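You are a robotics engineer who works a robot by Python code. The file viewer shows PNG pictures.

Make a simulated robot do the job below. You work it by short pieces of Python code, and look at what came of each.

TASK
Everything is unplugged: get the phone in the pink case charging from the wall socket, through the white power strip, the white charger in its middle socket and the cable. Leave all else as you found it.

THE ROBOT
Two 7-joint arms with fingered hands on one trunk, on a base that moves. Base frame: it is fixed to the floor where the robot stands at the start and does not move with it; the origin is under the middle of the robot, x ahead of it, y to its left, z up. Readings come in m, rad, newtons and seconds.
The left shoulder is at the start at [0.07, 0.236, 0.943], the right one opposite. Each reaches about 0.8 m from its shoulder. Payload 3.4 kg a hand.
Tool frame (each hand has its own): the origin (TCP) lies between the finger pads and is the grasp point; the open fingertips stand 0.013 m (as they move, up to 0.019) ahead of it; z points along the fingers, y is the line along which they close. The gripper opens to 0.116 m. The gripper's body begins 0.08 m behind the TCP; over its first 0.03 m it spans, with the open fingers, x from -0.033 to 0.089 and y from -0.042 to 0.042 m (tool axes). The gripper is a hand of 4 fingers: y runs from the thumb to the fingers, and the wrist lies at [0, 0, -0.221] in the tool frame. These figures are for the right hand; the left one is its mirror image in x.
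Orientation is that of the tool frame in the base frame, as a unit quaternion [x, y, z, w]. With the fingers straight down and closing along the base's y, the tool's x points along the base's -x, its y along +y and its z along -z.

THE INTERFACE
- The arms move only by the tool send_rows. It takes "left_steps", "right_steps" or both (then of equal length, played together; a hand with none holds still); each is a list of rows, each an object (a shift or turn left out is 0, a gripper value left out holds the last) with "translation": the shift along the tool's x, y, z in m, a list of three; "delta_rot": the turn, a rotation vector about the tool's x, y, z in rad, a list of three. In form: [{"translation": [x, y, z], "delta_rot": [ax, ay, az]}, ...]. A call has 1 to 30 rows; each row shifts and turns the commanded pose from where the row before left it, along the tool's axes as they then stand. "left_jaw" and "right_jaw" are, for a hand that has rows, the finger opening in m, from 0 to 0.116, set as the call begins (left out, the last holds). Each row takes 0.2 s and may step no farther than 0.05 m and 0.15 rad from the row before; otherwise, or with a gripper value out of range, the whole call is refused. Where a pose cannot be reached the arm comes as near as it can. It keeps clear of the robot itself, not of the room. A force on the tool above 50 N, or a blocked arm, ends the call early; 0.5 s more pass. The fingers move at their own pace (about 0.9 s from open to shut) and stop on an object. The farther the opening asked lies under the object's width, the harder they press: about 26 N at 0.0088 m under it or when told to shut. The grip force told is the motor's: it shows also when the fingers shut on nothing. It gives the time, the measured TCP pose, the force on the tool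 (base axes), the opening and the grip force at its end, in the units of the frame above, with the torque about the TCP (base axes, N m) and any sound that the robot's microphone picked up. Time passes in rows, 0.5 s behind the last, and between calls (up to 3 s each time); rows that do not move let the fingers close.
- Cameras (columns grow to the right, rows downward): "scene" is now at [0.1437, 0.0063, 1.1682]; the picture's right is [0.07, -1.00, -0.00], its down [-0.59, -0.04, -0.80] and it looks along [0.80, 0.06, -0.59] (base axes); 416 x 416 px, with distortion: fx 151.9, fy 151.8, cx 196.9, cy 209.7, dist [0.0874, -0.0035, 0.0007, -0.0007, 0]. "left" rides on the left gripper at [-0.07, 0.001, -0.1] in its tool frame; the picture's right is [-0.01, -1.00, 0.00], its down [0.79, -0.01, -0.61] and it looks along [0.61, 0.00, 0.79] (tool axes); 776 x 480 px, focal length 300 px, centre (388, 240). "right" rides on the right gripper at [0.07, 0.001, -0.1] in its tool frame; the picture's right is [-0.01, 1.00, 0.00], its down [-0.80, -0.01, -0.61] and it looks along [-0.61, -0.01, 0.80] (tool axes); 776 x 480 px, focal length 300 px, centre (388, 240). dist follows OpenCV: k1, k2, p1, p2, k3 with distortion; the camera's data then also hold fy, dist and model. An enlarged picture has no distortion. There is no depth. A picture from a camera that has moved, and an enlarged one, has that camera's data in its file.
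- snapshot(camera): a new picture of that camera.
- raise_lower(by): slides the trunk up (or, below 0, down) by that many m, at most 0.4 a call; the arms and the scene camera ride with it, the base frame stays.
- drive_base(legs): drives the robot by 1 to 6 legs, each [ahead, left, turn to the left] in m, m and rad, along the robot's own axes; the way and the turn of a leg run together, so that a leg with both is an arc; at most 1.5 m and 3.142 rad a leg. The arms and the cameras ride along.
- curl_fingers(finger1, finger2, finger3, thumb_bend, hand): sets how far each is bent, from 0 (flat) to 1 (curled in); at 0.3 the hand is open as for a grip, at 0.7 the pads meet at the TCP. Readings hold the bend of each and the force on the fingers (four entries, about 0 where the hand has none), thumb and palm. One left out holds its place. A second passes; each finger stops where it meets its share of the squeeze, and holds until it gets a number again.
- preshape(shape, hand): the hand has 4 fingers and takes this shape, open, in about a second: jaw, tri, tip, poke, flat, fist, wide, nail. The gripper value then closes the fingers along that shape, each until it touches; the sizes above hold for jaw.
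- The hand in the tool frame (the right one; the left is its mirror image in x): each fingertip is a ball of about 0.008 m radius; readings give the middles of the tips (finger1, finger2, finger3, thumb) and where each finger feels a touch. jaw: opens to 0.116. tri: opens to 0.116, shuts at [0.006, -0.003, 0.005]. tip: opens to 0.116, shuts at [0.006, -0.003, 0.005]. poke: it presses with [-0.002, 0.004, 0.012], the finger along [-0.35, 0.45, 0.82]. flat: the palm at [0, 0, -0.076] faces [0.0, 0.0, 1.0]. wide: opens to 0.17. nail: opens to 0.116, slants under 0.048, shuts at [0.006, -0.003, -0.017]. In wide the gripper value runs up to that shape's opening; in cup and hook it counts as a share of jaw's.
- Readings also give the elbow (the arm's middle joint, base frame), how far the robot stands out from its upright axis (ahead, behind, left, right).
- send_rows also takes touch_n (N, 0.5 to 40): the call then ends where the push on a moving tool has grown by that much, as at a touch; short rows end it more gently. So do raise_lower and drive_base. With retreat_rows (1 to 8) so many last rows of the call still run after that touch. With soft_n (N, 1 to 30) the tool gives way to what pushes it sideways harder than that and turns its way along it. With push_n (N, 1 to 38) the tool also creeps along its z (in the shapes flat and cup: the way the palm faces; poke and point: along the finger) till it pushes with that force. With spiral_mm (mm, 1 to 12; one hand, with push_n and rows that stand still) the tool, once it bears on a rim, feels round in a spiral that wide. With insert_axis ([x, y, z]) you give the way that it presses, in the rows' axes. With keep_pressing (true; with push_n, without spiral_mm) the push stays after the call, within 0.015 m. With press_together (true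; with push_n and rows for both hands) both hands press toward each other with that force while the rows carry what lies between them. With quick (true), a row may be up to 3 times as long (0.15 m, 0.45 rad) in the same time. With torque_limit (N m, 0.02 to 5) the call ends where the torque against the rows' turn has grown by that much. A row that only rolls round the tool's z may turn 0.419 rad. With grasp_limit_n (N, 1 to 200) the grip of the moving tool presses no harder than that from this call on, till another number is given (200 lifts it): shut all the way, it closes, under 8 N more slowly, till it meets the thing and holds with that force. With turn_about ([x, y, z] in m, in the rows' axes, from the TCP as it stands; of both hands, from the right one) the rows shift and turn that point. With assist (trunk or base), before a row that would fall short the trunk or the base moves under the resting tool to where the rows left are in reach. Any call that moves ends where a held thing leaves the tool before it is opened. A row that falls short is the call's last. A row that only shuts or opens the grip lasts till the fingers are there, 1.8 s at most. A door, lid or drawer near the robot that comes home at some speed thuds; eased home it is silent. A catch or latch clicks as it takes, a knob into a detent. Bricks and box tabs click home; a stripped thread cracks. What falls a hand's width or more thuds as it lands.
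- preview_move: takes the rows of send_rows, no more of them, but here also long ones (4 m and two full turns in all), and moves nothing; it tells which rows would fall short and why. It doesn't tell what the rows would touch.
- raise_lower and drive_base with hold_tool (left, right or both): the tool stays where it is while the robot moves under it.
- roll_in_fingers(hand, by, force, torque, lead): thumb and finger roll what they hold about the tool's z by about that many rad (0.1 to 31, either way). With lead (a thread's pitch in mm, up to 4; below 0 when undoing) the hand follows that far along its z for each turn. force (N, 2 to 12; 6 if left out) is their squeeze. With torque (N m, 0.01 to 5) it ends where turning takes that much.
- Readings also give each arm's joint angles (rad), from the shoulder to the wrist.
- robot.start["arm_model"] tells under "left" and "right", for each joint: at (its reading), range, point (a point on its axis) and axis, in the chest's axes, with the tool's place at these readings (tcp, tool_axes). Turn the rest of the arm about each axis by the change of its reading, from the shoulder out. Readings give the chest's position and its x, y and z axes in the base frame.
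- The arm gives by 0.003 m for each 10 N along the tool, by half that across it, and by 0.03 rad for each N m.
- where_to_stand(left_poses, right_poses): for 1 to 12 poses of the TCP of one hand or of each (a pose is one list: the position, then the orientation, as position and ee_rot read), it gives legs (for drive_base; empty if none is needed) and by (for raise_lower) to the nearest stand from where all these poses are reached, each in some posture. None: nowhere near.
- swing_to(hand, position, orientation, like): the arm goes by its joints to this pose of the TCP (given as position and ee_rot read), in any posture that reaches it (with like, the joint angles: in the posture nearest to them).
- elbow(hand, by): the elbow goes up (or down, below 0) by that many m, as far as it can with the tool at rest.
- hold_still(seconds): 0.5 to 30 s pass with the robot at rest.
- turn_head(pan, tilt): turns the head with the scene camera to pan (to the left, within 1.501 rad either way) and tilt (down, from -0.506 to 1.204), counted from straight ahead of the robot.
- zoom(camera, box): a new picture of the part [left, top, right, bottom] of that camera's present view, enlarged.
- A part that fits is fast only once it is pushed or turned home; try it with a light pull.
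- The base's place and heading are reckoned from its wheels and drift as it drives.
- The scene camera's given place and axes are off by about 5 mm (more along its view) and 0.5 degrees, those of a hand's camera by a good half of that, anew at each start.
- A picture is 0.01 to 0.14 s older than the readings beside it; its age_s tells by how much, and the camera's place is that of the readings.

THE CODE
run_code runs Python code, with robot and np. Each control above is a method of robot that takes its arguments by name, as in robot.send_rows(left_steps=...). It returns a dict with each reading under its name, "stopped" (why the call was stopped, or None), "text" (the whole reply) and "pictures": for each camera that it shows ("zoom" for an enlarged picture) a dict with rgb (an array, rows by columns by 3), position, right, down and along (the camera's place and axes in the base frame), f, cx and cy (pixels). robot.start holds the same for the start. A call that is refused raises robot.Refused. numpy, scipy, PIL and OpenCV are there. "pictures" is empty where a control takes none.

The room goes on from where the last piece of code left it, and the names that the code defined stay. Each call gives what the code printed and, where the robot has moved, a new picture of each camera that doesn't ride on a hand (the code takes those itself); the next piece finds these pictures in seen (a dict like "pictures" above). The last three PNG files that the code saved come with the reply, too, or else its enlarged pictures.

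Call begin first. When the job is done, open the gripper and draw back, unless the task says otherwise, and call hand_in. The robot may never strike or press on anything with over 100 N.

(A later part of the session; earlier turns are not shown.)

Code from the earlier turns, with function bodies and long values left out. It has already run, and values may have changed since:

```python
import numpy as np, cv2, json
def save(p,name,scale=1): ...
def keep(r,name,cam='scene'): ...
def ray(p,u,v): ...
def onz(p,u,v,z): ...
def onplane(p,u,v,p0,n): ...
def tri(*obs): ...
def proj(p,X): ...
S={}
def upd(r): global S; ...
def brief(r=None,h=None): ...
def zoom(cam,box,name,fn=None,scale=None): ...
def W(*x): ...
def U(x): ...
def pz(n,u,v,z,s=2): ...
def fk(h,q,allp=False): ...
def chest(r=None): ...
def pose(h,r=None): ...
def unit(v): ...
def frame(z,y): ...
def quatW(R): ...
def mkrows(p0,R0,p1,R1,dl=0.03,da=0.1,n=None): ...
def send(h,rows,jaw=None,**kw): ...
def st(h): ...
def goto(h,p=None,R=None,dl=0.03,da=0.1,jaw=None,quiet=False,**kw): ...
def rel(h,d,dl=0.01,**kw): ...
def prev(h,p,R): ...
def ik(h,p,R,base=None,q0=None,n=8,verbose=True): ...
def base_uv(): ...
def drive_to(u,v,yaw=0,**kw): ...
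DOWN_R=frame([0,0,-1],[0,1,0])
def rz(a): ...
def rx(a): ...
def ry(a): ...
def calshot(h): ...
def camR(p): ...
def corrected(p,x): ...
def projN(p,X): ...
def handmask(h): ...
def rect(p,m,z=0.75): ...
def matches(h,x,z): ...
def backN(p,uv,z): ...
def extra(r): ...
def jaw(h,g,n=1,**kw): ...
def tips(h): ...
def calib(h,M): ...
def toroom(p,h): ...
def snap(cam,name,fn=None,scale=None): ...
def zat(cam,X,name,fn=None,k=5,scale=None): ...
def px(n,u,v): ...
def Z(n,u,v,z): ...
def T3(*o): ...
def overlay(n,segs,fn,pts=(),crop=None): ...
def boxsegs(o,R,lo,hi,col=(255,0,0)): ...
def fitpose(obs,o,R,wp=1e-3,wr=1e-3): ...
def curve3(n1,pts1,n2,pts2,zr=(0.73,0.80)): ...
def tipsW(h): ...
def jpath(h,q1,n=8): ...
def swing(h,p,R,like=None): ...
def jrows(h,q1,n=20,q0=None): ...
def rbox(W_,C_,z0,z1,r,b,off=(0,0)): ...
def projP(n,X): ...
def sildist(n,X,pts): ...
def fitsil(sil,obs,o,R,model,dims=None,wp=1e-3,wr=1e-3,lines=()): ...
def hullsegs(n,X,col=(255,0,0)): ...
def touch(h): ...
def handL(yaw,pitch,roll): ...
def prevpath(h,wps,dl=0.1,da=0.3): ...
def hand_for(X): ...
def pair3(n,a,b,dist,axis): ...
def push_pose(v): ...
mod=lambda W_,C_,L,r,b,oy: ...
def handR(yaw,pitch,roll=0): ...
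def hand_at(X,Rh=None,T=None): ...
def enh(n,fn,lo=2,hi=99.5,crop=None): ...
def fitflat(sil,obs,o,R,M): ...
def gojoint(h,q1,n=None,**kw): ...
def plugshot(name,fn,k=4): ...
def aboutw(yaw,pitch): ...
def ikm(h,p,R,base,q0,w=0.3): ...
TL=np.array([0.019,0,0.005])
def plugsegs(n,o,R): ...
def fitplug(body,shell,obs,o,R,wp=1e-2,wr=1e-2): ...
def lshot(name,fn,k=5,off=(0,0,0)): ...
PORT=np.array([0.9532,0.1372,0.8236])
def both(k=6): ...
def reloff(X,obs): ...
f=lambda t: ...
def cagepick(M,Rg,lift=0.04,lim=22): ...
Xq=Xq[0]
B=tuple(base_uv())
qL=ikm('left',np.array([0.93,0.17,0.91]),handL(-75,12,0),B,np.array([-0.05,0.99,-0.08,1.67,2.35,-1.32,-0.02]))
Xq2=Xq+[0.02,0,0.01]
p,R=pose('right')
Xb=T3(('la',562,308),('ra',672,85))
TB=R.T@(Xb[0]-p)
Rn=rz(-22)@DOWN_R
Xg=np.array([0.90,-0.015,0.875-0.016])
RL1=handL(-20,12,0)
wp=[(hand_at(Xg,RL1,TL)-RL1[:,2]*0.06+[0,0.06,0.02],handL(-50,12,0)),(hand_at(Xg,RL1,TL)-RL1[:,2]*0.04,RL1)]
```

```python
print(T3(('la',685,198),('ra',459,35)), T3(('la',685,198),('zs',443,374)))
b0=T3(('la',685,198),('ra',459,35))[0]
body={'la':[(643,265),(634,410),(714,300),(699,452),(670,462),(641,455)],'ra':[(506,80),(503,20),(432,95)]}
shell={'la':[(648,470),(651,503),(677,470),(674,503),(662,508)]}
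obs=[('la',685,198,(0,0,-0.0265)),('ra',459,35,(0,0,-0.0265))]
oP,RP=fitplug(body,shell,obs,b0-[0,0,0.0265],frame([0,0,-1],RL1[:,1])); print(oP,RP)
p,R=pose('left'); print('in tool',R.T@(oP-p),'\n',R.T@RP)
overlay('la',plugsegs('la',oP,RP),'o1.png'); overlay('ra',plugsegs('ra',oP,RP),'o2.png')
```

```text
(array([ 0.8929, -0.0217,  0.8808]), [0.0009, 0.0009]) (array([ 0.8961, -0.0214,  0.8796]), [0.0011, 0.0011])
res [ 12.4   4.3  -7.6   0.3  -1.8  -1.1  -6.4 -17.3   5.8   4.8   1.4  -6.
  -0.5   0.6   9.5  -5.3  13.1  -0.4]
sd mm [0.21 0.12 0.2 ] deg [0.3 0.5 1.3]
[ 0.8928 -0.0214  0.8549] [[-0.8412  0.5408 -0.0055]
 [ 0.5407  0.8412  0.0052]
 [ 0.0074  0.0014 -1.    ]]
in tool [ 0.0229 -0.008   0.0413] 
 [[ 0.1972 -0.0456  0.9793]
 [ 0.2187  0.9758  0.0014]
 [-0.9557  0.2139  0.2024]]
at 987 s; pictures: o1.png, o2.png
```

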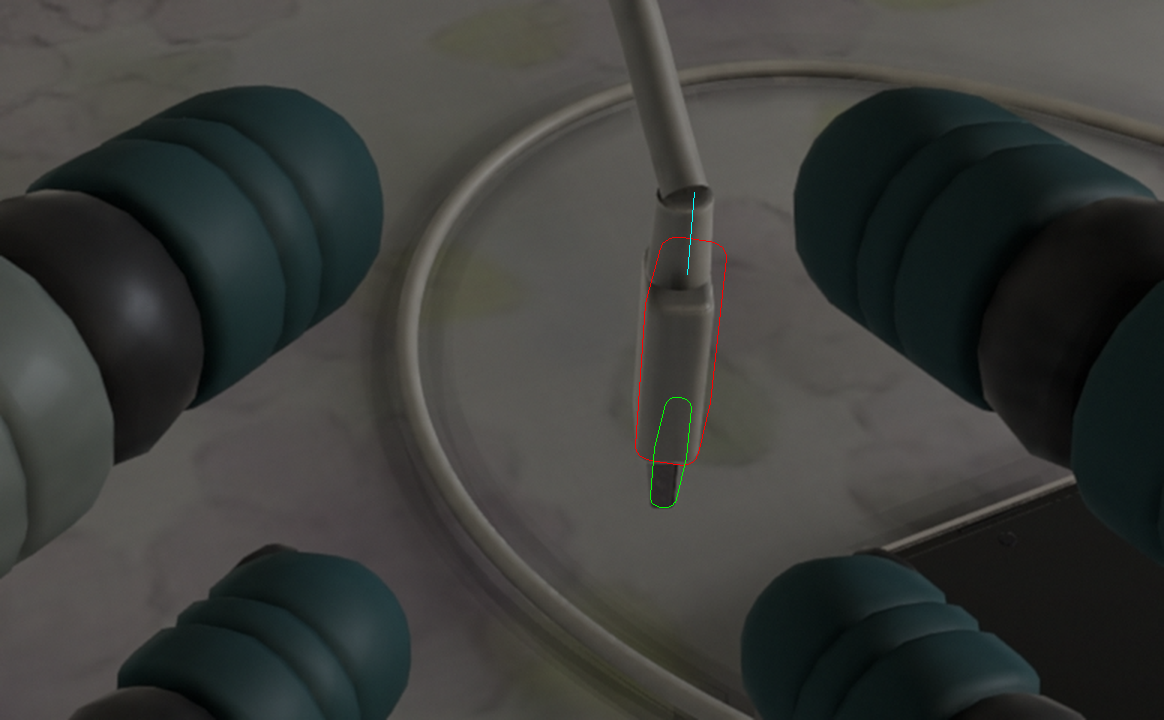

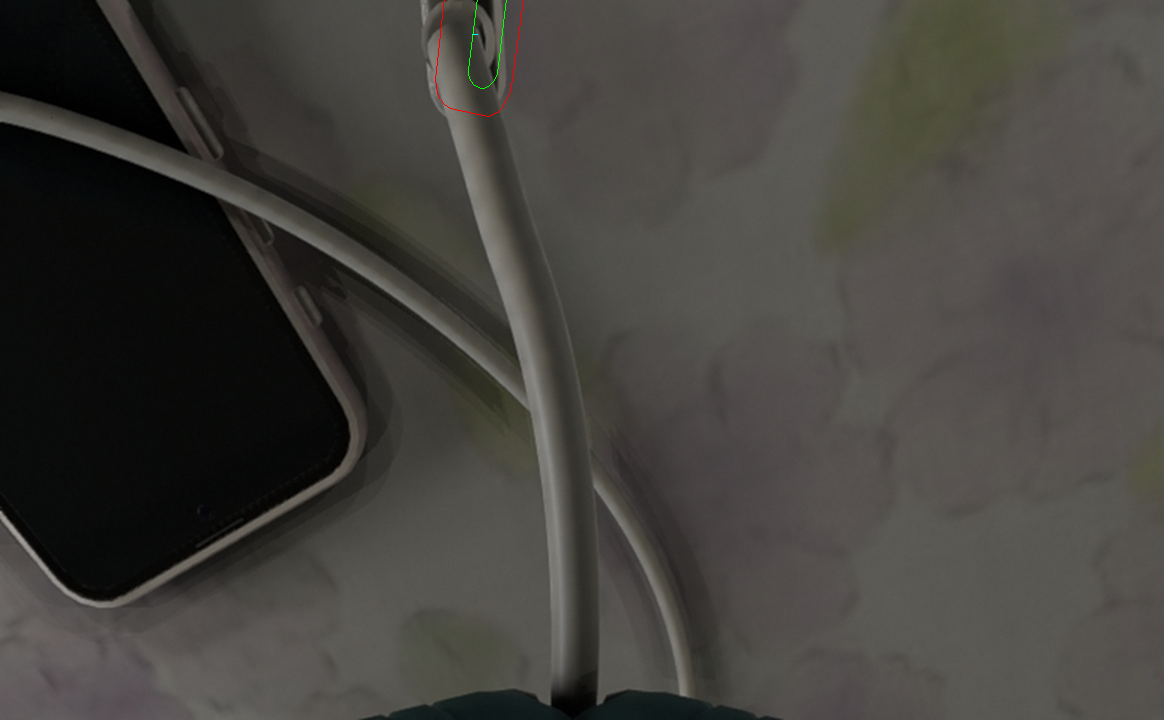

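```python
Xg=np.array([0.8928,-0.0218,0.8654]); RL1=handL(-19,12,0)
goto('left',hand_at(Xg,RL1,TL)-RL1[:,2]*0.02,RL1,dl=0.01,quiet=True)
goto('left',hand_at(Xg,RL1,TL),RL1,dl=0.005,jaw=0.02)
tl=tipsW('left'); print(np.round(tl,4))
zat('left',Xg,'la','la.png',k=5); zat('right',Xg,'ra','ra.png',k=1.6)
overlay('ra',[],'o2.png',pts=[list(t)+[0.008] for t in tl]+[Xg])
```

```text
left p [ 0.8923 -0.0219  0.885 ] z [ 0.923 -0.32  -0.212] y [ 0.327  0.945 -0.   ] F [ 0.2  0.4 -0.9] T [-0.03 -0.02  0.  ] gap 0.0201 gf 0.0 ff [0.0, 0.0, 0.0, 0.0, 0.1, 0.0] j [-0.48, -0.108, -0.445, 2.244, -0.314, -0.471, 1.583]
   err [ 0.0004 -0.0004 -0.    ] [ 0.001  0.005 -0.001]
[[ 0.9066 -0.008   0.9031]
 [ 0.8979 -0.0045  0.8661]
 [ 0.8874 -0.0394  0.8649]
 [ 0.8944 -0.0413  0.9031]]
at 990 s; pictures: scene, la.png, ra.png, o2.png
```

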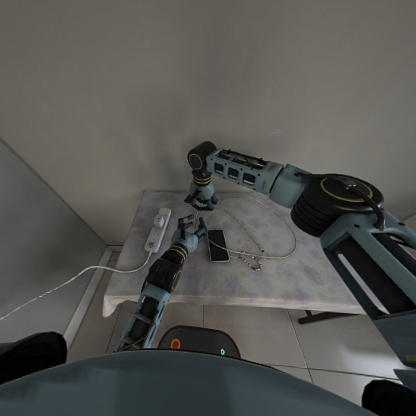

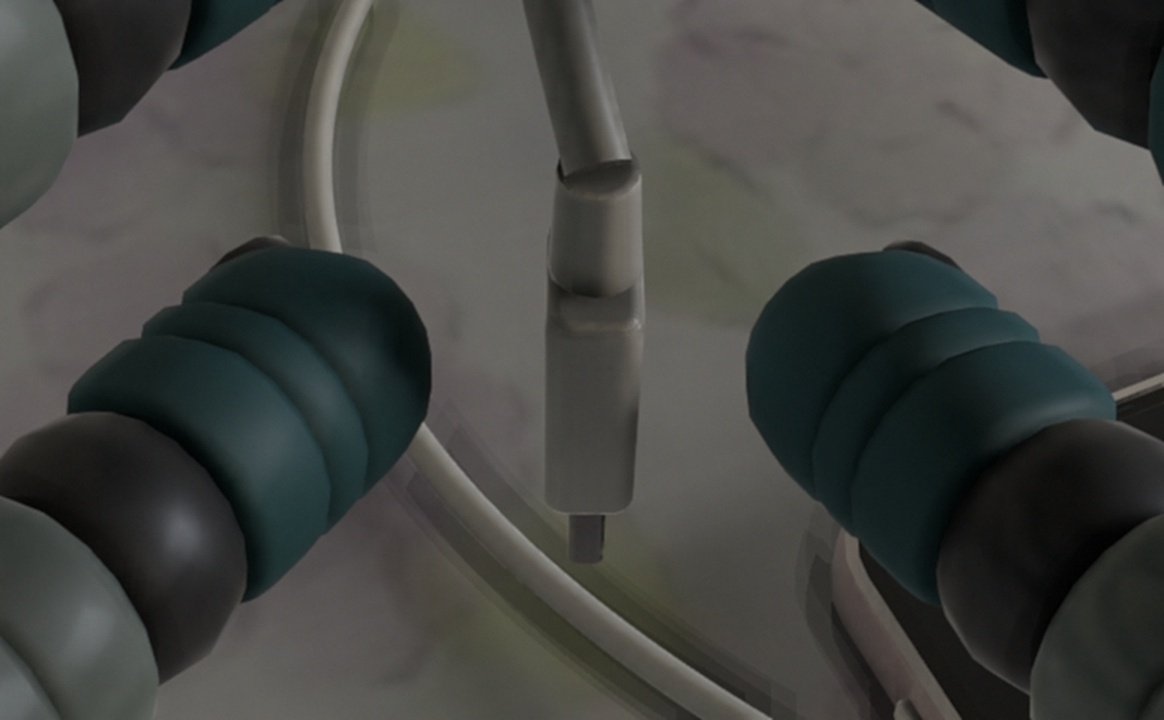

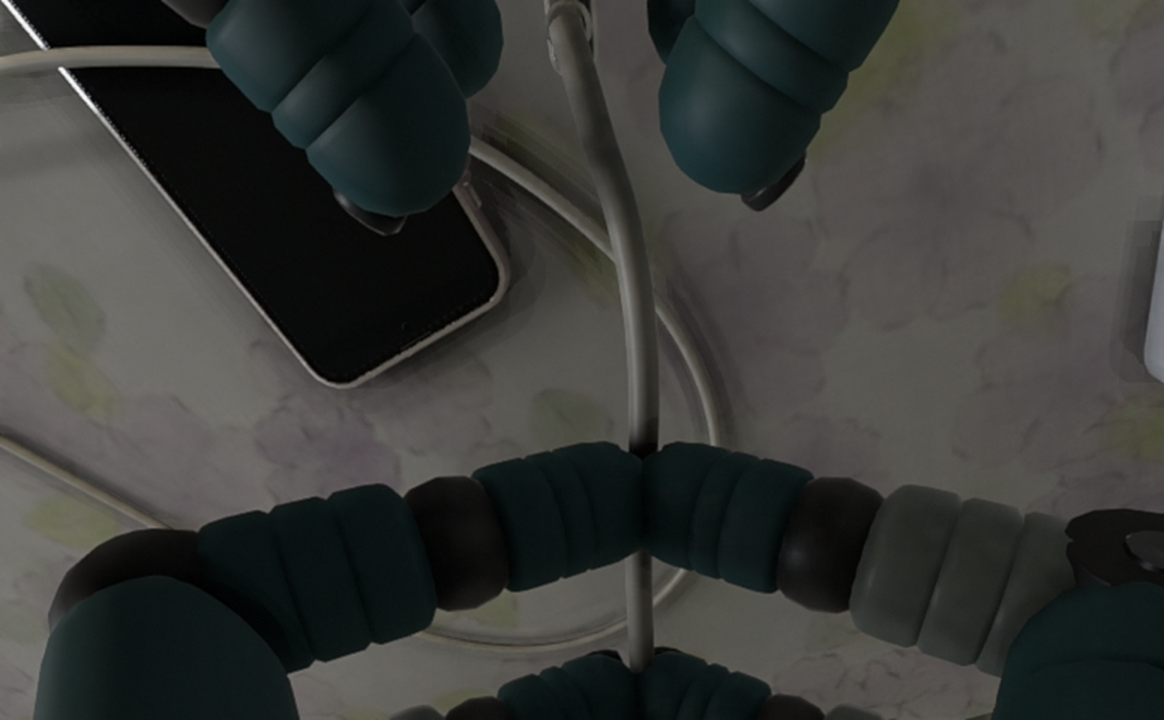

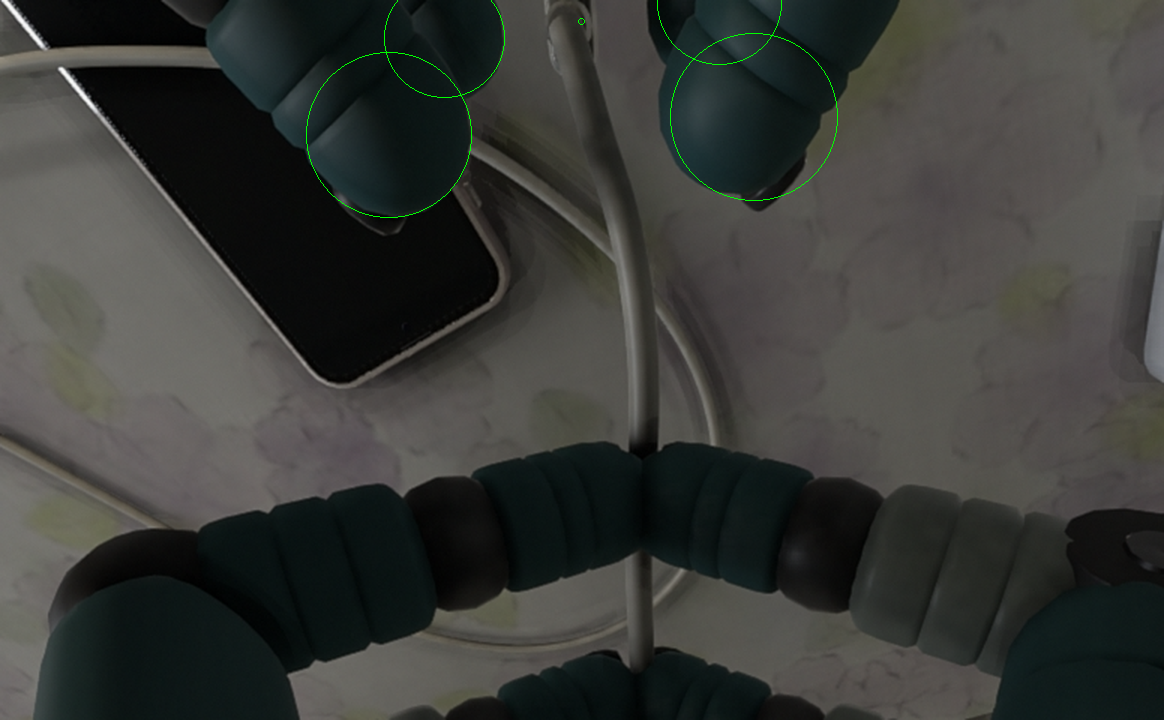

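```python
p,R=pose('left')
send('left',[{'translation':(R.T@np.array([0,0,0.0018])+[0,-0.0003,0]).tolist()},{}])
r=jaw('left',0.0,8,grasp_limit_n=7); st('left'); touch('left'); print(S['left_fingertips'])
lshot('he','he.png')
r=jaw('left',0.0,5,grasp_limit_n=15); st('left'); touch('left'); print(S['left_fingertips'])
lshot('hf','hf.png'); zat('right',Xg,'ra','ra.png',k=2.5)
```

```text
left p [ 0.8927 -0.0221  0.8863] z [ 0.923 -0.32  -0.212] y [ 0.327  0.945 -0.   ] F [-0.2  0.1  0.2] T [ 0.   -0.01  0.01] gap 0.001 gf 6.4 ff [0.1, 6.6, 6.7, 0.1, 0.1, 0.1] j [-0.48, -0.108, -0.445, 2.25, -0.312, -0.476, 1.583]
['left_touch: [-, [0.02, 0.0032, 0.0044], [0.0189, -0.0026, 0.0053], -]']
[[-0.0184, 0.0043, 0.0038], [0.0188, 0.009, 0.005], [0.0192, -0.0075, 0.0047], [-0.0193, -0.0066, 0.0041]]
left p [ 0.8928 -0.022   0.8863] z [ 0.923 -0.32  -0.212] y [ 0.327  0.945 -0.   ] F [-0.5  0.6 -0.6] T [ 0.01  0.02 -0.03] gap 0.0017 gf 14.6 ff [0.0, 13.9, 13.9, 0.1, 0.0, 0.0] j [-0.48, -0.108, -0.445, 2.25, -0.312, -0.476, 1.583]
['left_touch: [-, [0.0189, 0.0042, 0.0042], [0.0193, -0.0018, 0.0036], -]']
[[-0.0193, 0.0039, 0.003], [0.0187, 0.0097, 0.0041], [0.0186, -0.0066, 0.0038], [-0.0198, -0.0061, 0.0022]]
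at 994 s; pictures: scene, he.png, hf.png, ra.png
```

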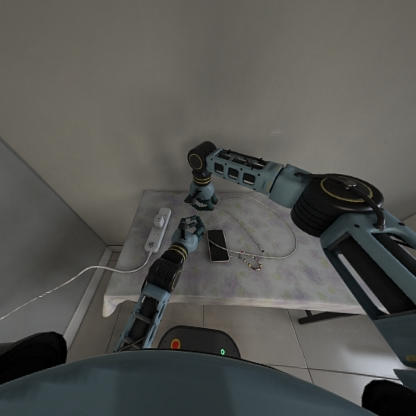

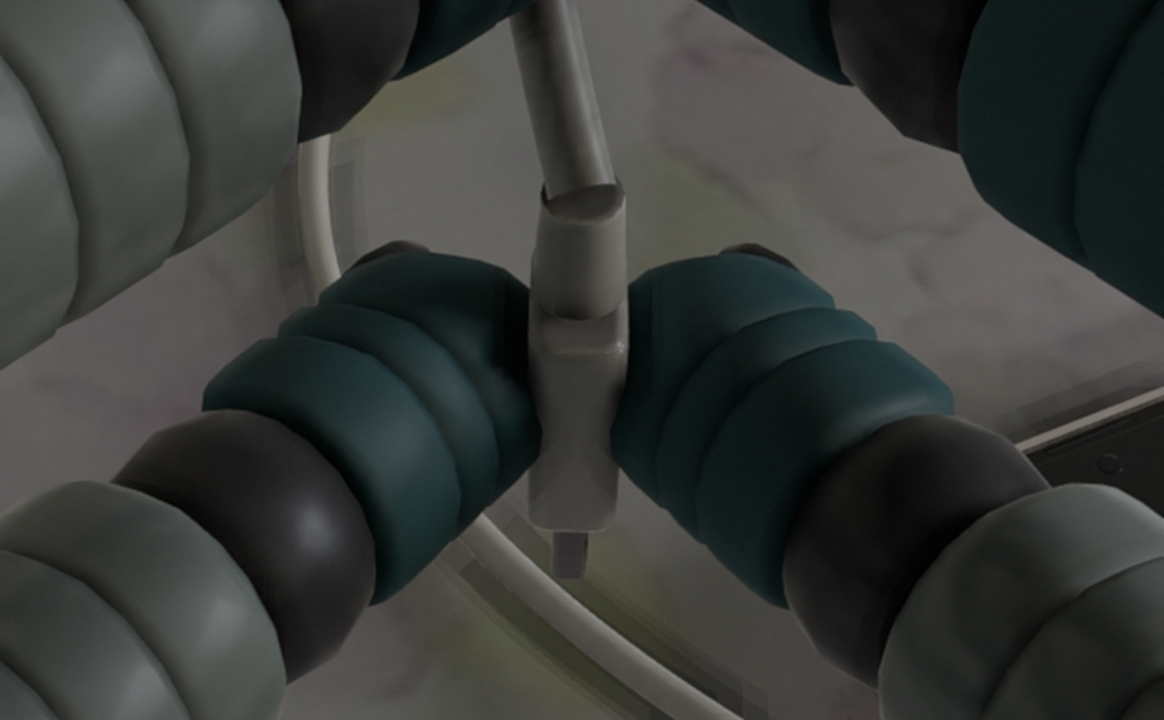

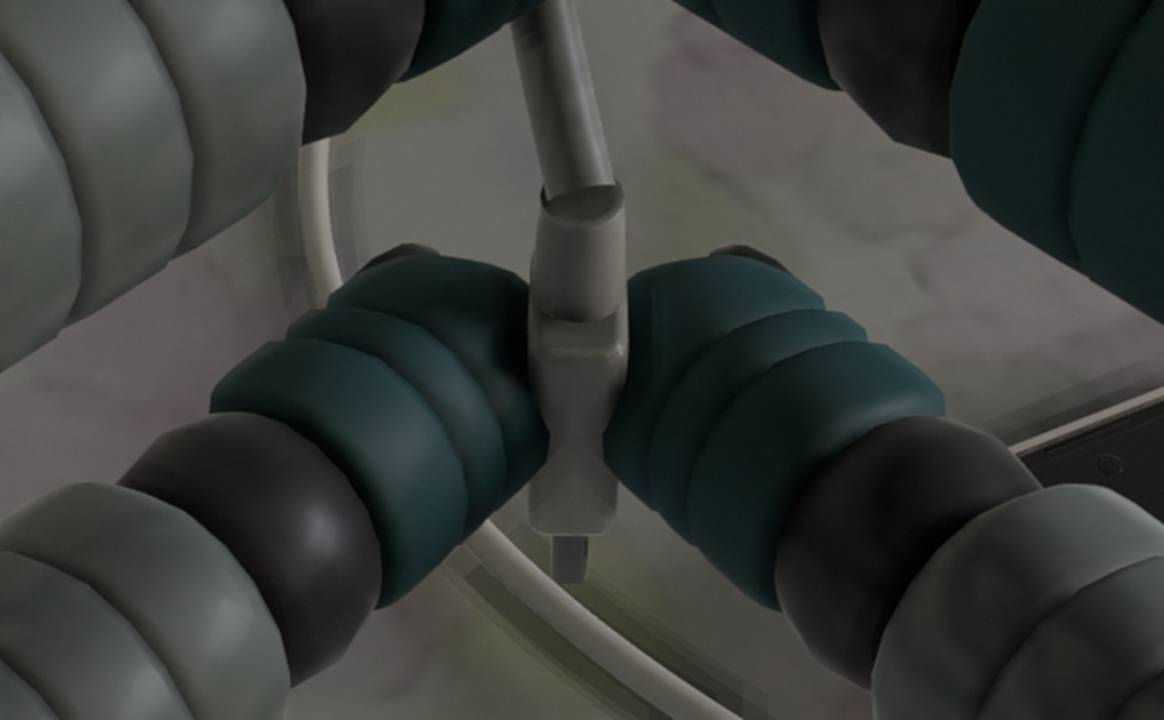

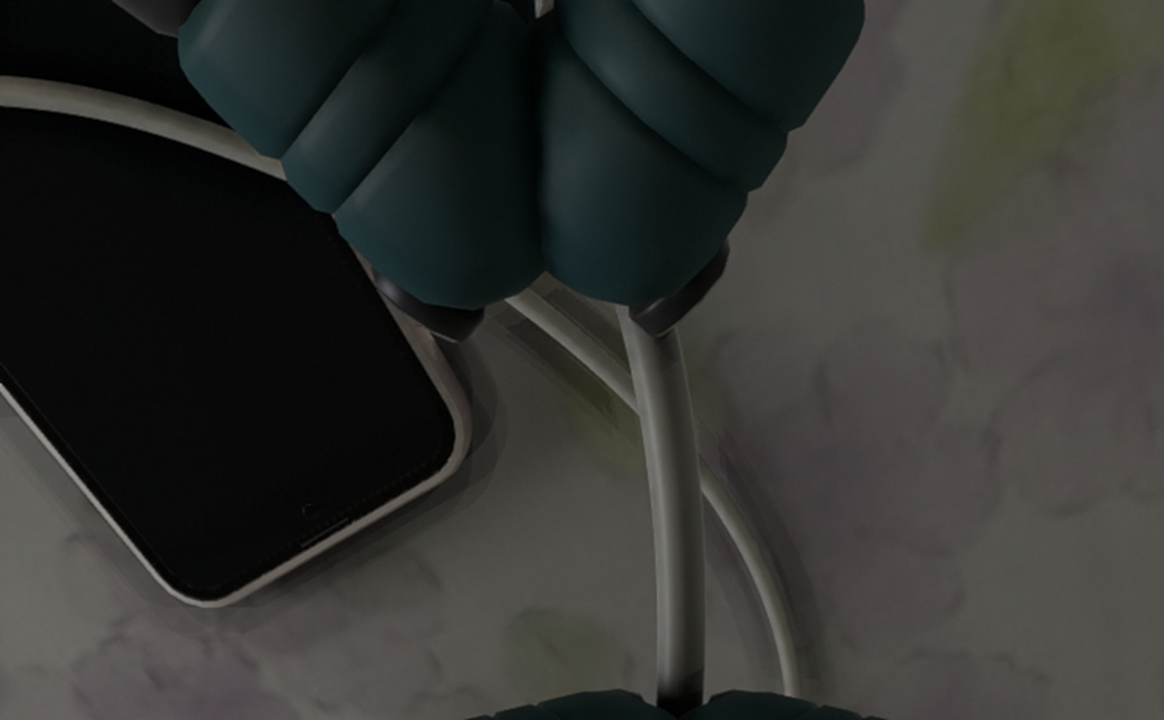

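```python
st('left'); st('right')
import inspect
```

```text
left p [ 0.8928 -0.022   0.8863] z [ 0.923 -0.32  -0.212] y [ 0.327  0.945 -0.   ] F [-0.5  0.6 -0.6] T [ 0.01  0.02 -0.03] gap 0.0017 gf 14.6 ff [0.0, 13.9, 13.9, 0.1, 0.0, 0.0] j [-0.48, -0.108, -0.445, 2.25, -0.312, -0.476, 1.583]
right p [ 0.9579 -0.0411  0.8912] z [ 0.     0.004 -1.   ] y [0.379 0.926 0.004] F [ 0.2  0.1 -0.1] T [ 0.02 -0.02  0.02] gap 0.0001 gf 22.2 ff [0.0, 0.0, 0.0, 0.1, 0.1, 0.0] j [1.56, 0.014, -1.623, 1.021, 1.592, -1.517, -0.237]
at 994 s; pictures: none, as the robot has not moved
```

```python
snap('scene','s','s.png'); snap('left','l','l.png'); snap('right','r','r.png')
```

```text
at 994 s; pictures: s.png, l.png, r.png
```

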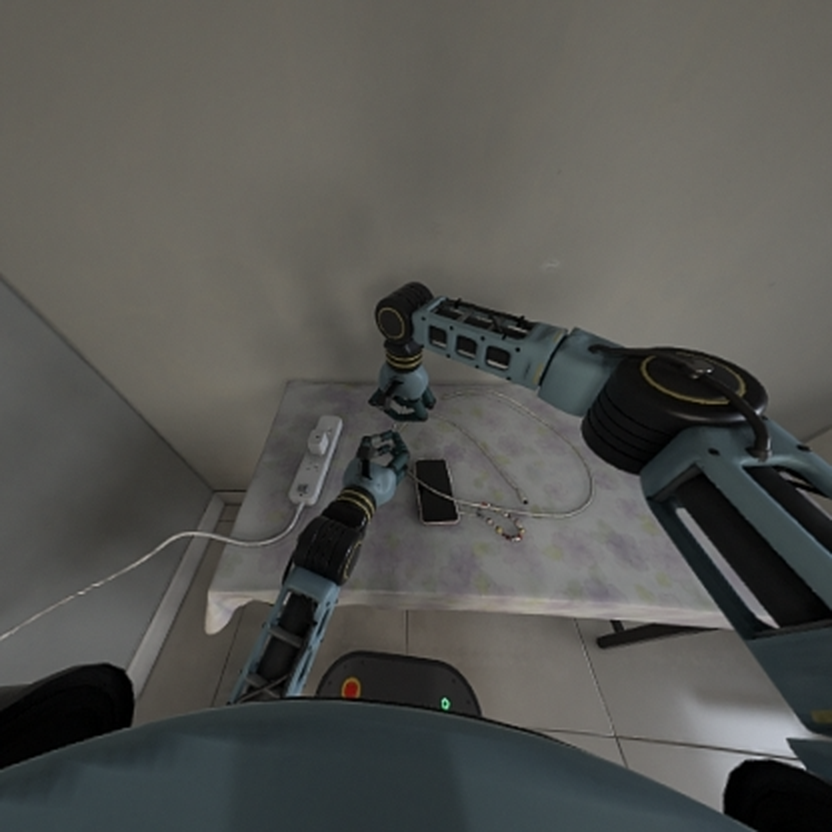

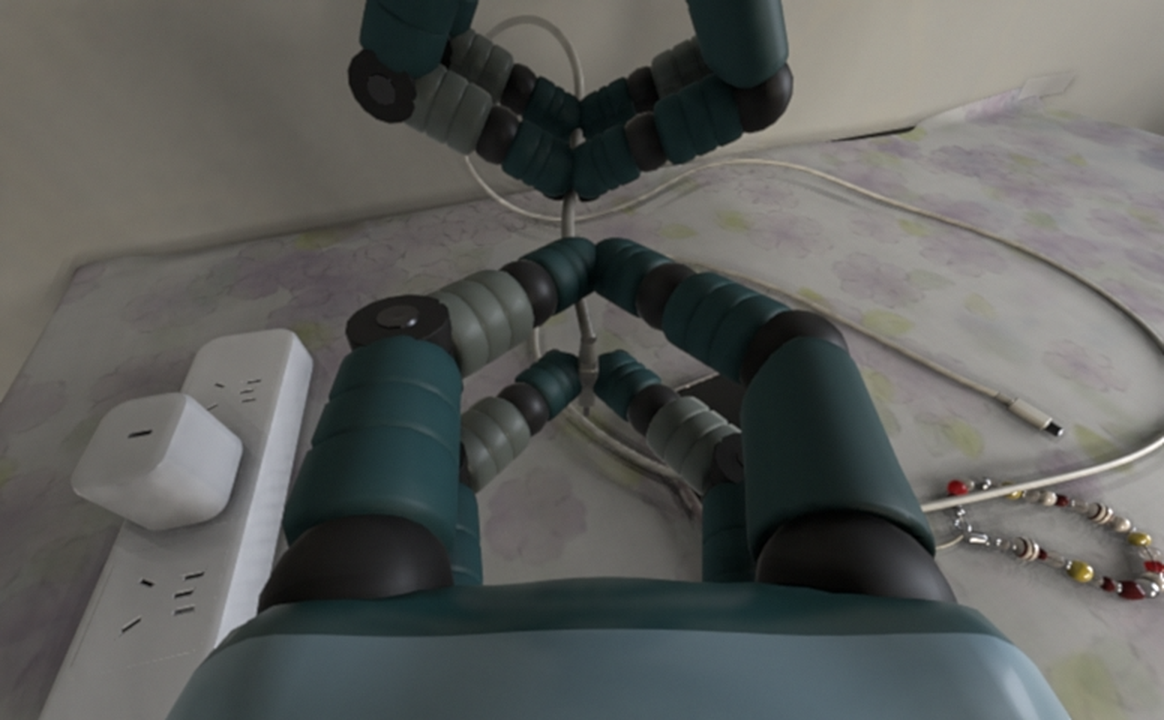

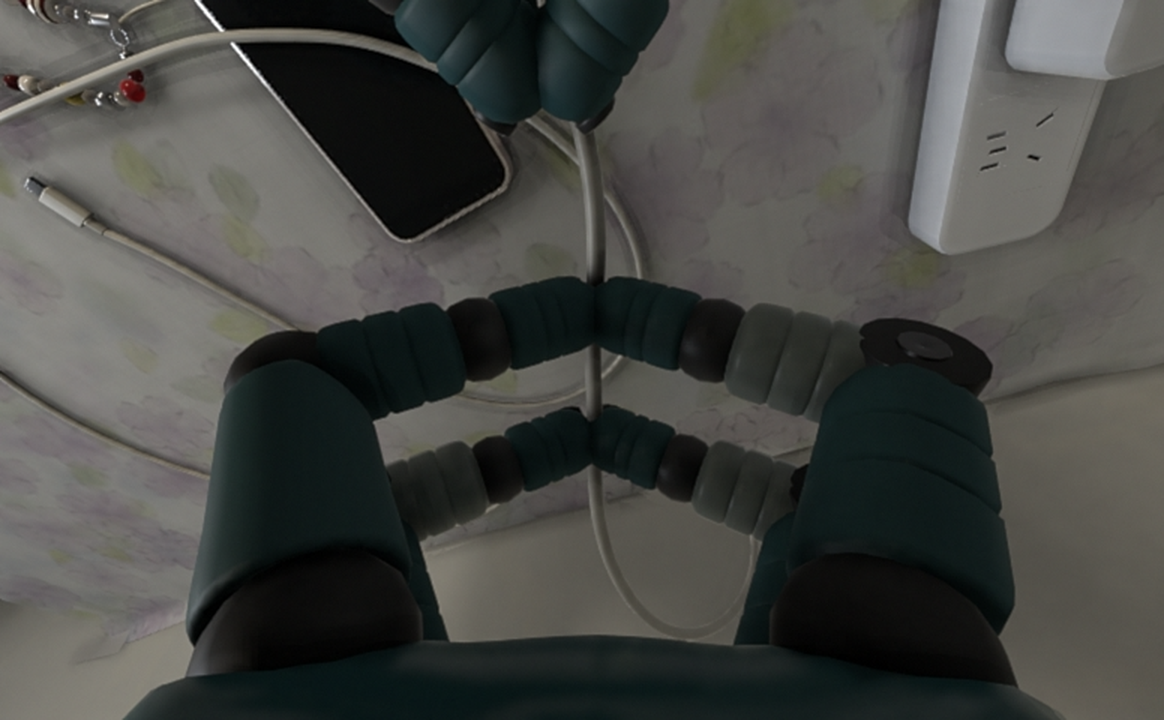

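```python
lshot('l0','l0.png',k=5)
jaw('right',0.02,3); st('left')
jaw('right',0.06,3); st('left')
r=upd(robot.preshape(shape='jaw',hand='right')); extra(r); st('right'); st('left')
lshot('l1','l1.png',k=5); snap('left','l','l.png')
```

```text
left p [ 0.8927 -0.0221  0.8862] z [ 0.923 -0.32  -0.212] y [ 0.327  0.945 -0.   ] F [ 1.1 -0.2  0.2] T [ 0.01 -0.01  0.03] gap 0.0017 gf 15.2 ff [0.0, 14.0, 14.1, 0.1, 0.1, 0.0] j [-0.48, -0.108, -0.445, 2.25, -0.312, -0.476, 1.583]
left p [ 0.8928 -0.022   0.8862] z [ 0.923 -0.32  -0.212] y [ 0.327  0.945 -0.   ] F [-0.  -0.3 -0.2] T [-0.01  0.01 -0.02] gap 0.0017 gf 14.4 ff [0.0, 14.0, 14.0, 0.0, 0.1, 0.0] j [-0.48, -0.108, -0.445, 2.25, -0.312, -0.476, 1.583]
right p [ 0.9575 -0.041   0.8919] z [ 0.     0.004 -1.   ] y [0.379 0.926 0.004] F [-0.1 -0.6 -0.3] T [ 0.    0.   -0.01] gap 0.1146 gf 0.0 ff [0.0, 0.0, 0.1, 0.0, 0.1, 0.0] j [1.56, 0.01, -1.623, 1.016, 1.592, -1.517, -0.237]
left p [ 0.8928 -0.022   0.8863] z [ 0.923 -0.32  -0.212] y [ 0.327  0.945 -0.   ] F [ 0.2 -0.6 -1. ] T [ 0.01 -0.03 -0.02] gap 0.0017 gf 14.9 ff [0.1, 14.1, 14.0, 0.0, 0.0, 0.1] j [-0.48, -0.108, -0.445, 2.25, -0.312, -0.476, 1.583]
at 999 s; pictures: scene, l0.png, l1.png, l.png
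```

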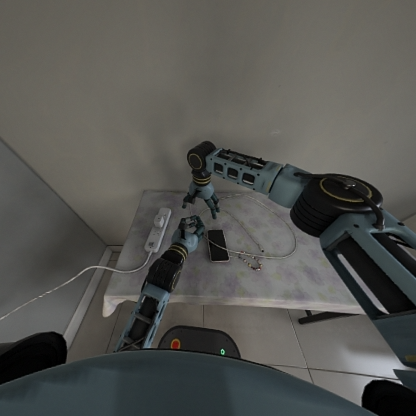

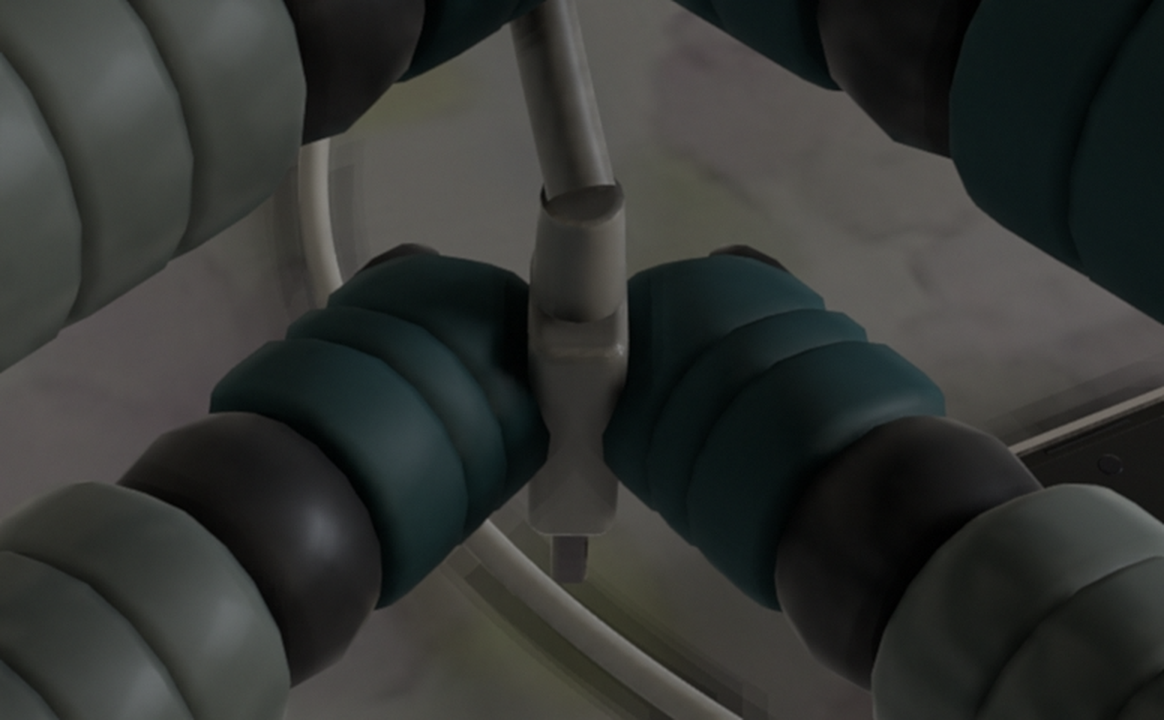

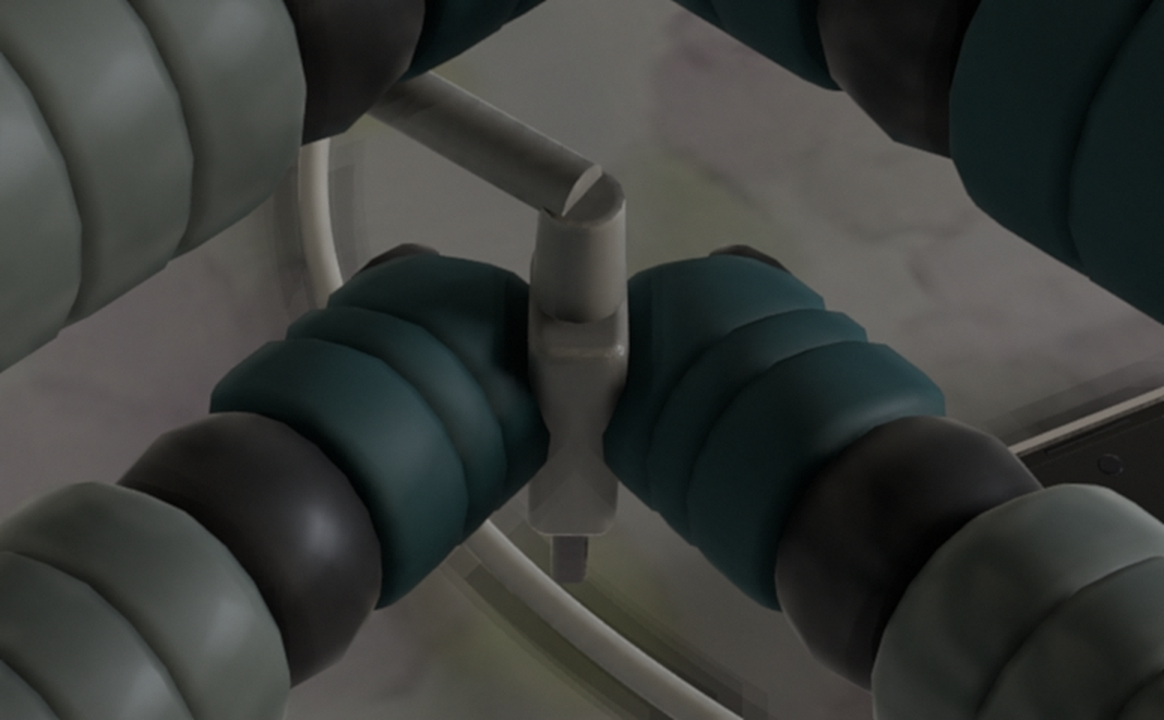

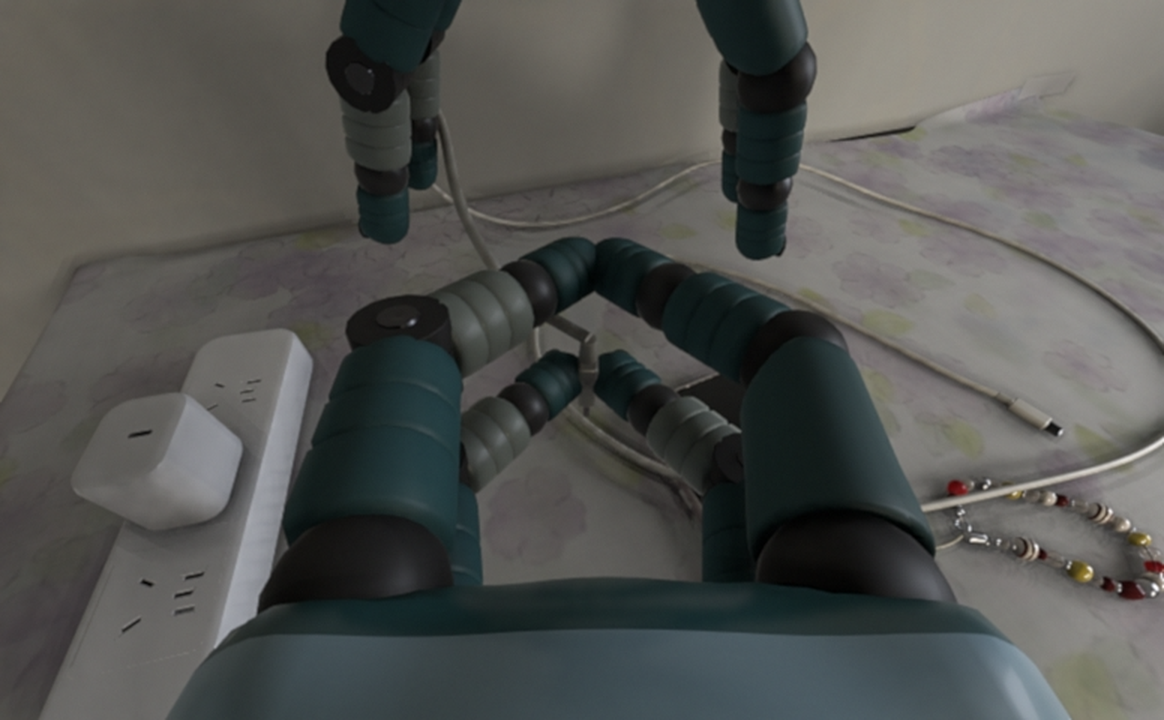

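```python
rel('right',[0,0.004,0.04],dl=0.008); snap('left','l','l.png')
rel('right',[0,0,0.05],dl=0.01); snap('left','l2','l2.png'); st('left'); lshot('l1','l1.png',k=5)
```

```text
right p [ 0.9582 -0.0343  0.9329] z [-0.002  0.004 -1.   ] y [0.379 0.926 0.003] F [ 0.3  0.1 -0.4] T [-0.02  0.01 -0.01] gap 0.1161 gf 0.0 ff [0.0, 0.0, 0.1, 0.1, 0.1, 0.1] j [1.62, -0.005, -1.573, 1.0, 1.614, -1.592, -0.237]
right p [ 0.9576 -0.0372  0.9819] z [ 0.     0.004 -1.   ] y [0.379 0.926 0.004] F [-0.  -0.9  0.8] T [0.04 0.05 0.03] gap 0.1161 gf 0.1 ff [0.0, 0.0, 0.0, 0.0, 0.0, 0.0] j [1.693, -0.014, -1.51, 0.974, 1.641, -1.682, -0.248]
left p [ 0.8928 -0.0219  0.8867] z [ 0.923 -0.32  -0.212] y [ 0.327  0.945 -0.   ] F [ 0.  -0.1  0.1] T [0.01 0.01 0.02] gap 0.0017 gf 15.3 ff [0.0, 14.0, 14.1, 0.0, 0.0, 0.1] j [-0.478, -0.108, -0.447, 2.25, -0.312, -0.476, 1.583]
at 1002 s; pictures: scene, l.png, l2.png, l1.png
```

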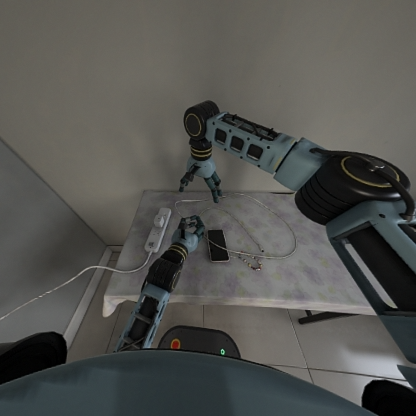

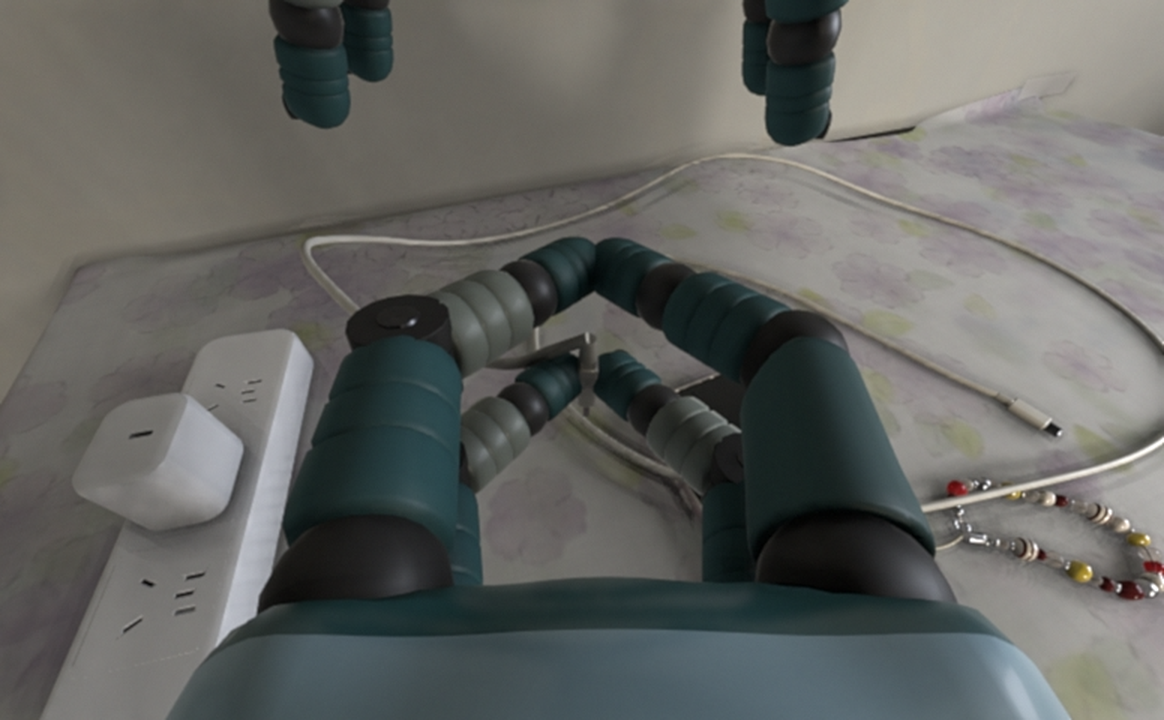

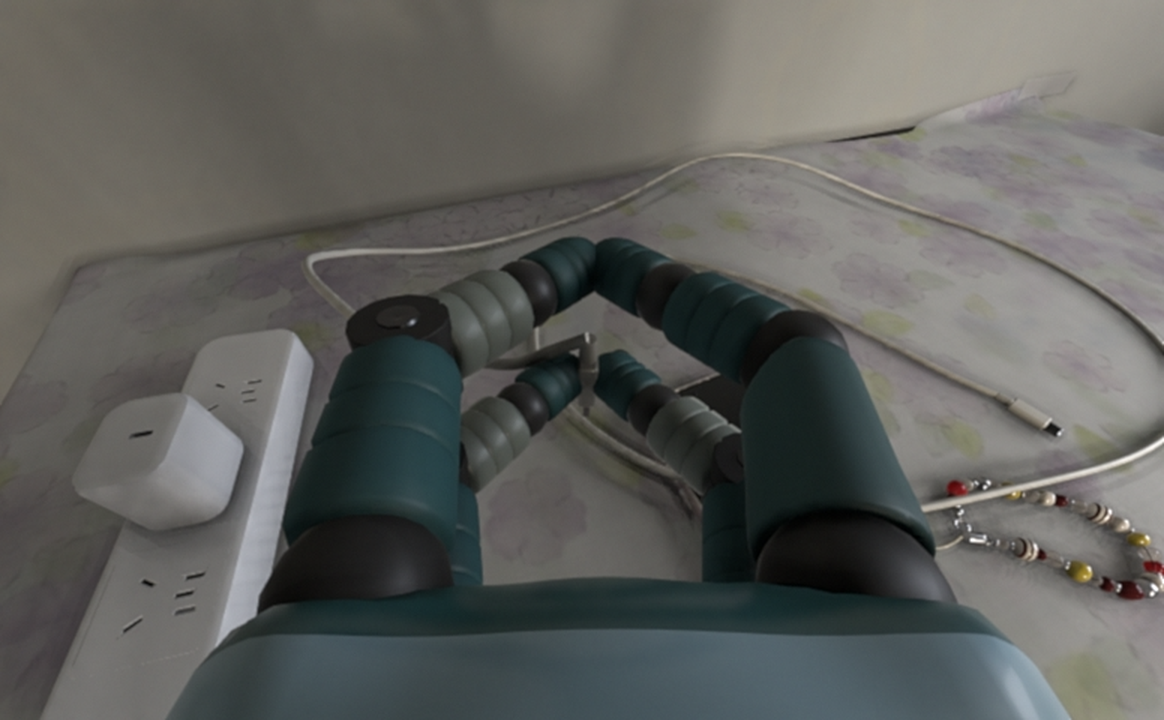

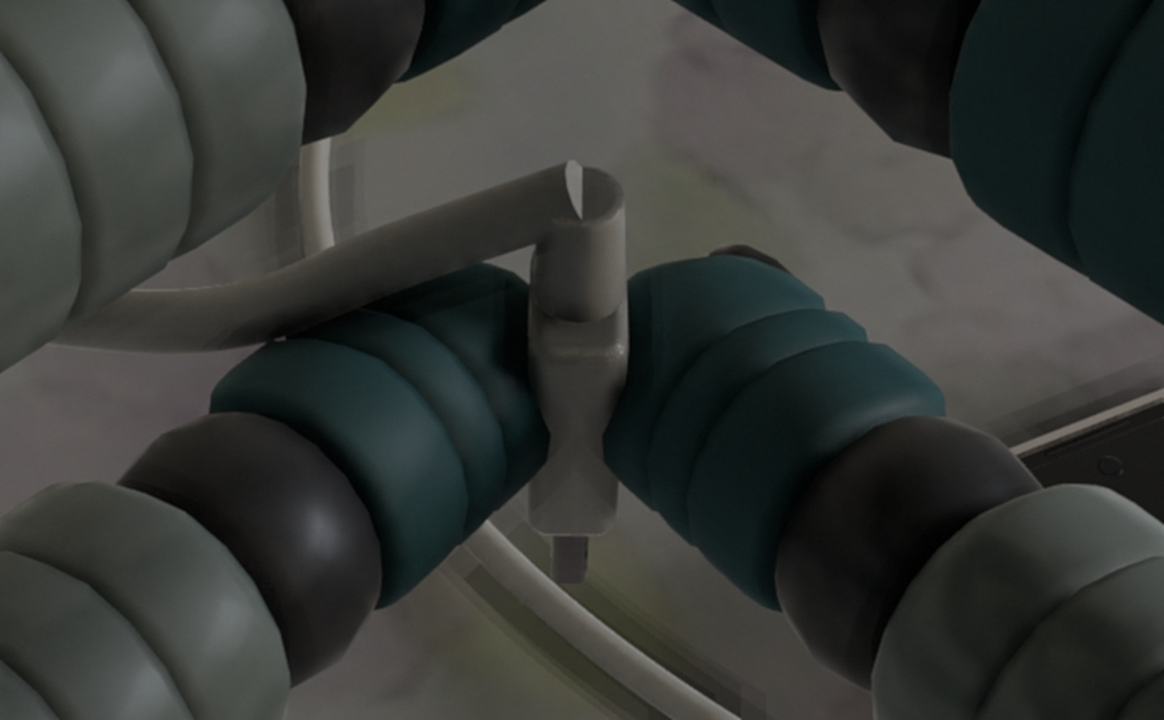

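```python
print(base_uv())
```

```text
[ 0.4266 -0.0339 -0.056   1.1322]
at 1002 s; pictures: none, as the robot has not moved
```

```python
TIP=np.array([0.036,0.001,0.008])
RL=handL(-94.5,12,0); pL=PORT+[0,0,0.03]-RL@TIP; print(pL)
for b in [(0.427,-0.034,-0.056,1.132),(0.50,-0.02,-0.217,1.132)]:
    print(b); ik('left',pL,RL,base=b,n=14)
    print(' right'); ik('right',[0.85,0.03,0.885],handR(35,22,180),base=b,n=14)
    print(' right roll0'); ik('right',[0.85,0.07,0.84],handR(30,0,0),base=b,n=14)
```

```text
[0.9522 0.1376 0.8905]
(0.427, -0.034, -0.056, 1.132)
  margin 0.41 [ 0.61  0.66 -0.41  1.07  2.12 -1.6  -0.03] elbow [0.67 0.35 0.96]
  margin 0.31 [ 1.29  0.91 -1.79  1.07 -0.06  1.35  2.7 ] elbow [0.7  0.39 1.07]
  margin 0.01 [ 1.63  0.02  2.48  1.07 -1.39 -1.99 -1.  ] elbow [0.78 0.21 1.13]
  margin 0.04 [ 1.57  0.81 -2.33  1.07 -2.82 -1.37 -0.63] elbow [0.72 0.37 1.11]
 right
  margin 0.34 [ 0.33  0.4  -1.12  2.18 -0.23 -0.95 -0.83] elbow [ 0.57 -0.36  0.89]
 right roll0
  margin 0.61 [ 0.08  0.21 -1.13  1.75  1.77  0.56 -0.04] elbow [ 0.51 -0.31  0.86]
  margin 0.26 [-0.37 -0.14 -0.68  1.75 -2.41 -0.05 -2.64] elbow [ 0.41 -0.21  0.87]
  margin 0.00 [-0.18  0.05 -0.88  1.76 -1.53 -0.3   3.  ] elbow [ 0.45 -0.26  0.86]
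  margin 0.20 [ 0.89  0.24 -1.95  1.75 -0.91 -1.22 -2.81] elbow [ 0.68 -0.32  0.95]
  margin 0.17 [-0.44 -0.23 -0.61  1.76  2.01 -0.08 -0.86] elbow [ 0.4  -0.19  0.88]
(0.5, -0.02, -0.217, 1.132)
  margin 0.52 [-0.11  0.79  0.14  1.66  2.15 -1.49  0.07] elbow [0.67 0.39 0.94]
  margin 0.36 [ 0.89  1.44 -1.45  1.66 -0.14  1.13  2.65] elbow [0.73 0.45 1.09]
  margin 0.00 [ 1.87  0.19  2.57  1.66 -1.72 -1.89 -1.42] elbow [0.89 0.2  1.19]
  margin 0.00 [-0.07  0.64  0.24  1.66 -1.13  1.6  -3.  ] elbow [0.67 0.36 0.92]
  margin 0.15 [-1.    2.19 -0.03  1.66 -2.5  -1.27 -1.06] elbow [0.81 0.38 1.2 ]
 right
  margin 0.23 [ 0.17  0.36 -1.22  2.28 -0.31 -0.95 -0.96] elbow [ 0.55 -0.35  0.87]
 right roll0
  margin 0.64 [-0.06  0.24 -1.23  1.84  1.65  0.51 -0.06] elbow [ 0.5  -0.3   0.86]
  margin 0.35 [-0.47  0.   -0.86  1.84 -2.4  -0.09 -2.65] elbow [ 0.42 -0.22  0.88]
  margin 0.09 [ 0.76  0.2  -1.99  1.84 -1.03 -1.2  -2.91] elbow [ 0.68 -0.33  0.93]
  margin 0.27 [-0.61 -0.13 -0.75  1.84  2.04 -0.14 -0.96] elbow [ 0.39 -0.18  0.9 ]
at 1002 s; pictures: none, as the robot has not moved
```

```python
goto('right',[0.90,-0.16,0.99],handR(0,70,180))
p0,R0=pose('left')
wps=[([0.90,0.02,0.905],handL(-30,12,0)),([0.92,0.07,0.905],handL(-55,12,0)),([0.94,0.11,0.905],handL(-78,12,0)),(pL+[0,0,0.01],RL)]
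prevpath('left',wps)
```

```text
right p [ 0.8996 -0.1588  0.988 ] z [ 0.344  0.003 -0.939] y [0.001 1.    0.004] F [ 0.2 -0.3  0.1] T [ 0.02 -0.03  0.05] gap 0.1161 gf 0.1 ff [0.0, 0.0, 0.0, 0.0, 0.0, 0.0] j [1.752, 0.667, -1.567, 1.979, 1.414, -1.51, -0.311]
   err [-0.0004  0.0012 -0.002 ] [ 0.004 -0.002 -0.001]
6 every row is in reach
at 1004 s; pictures: scene
```

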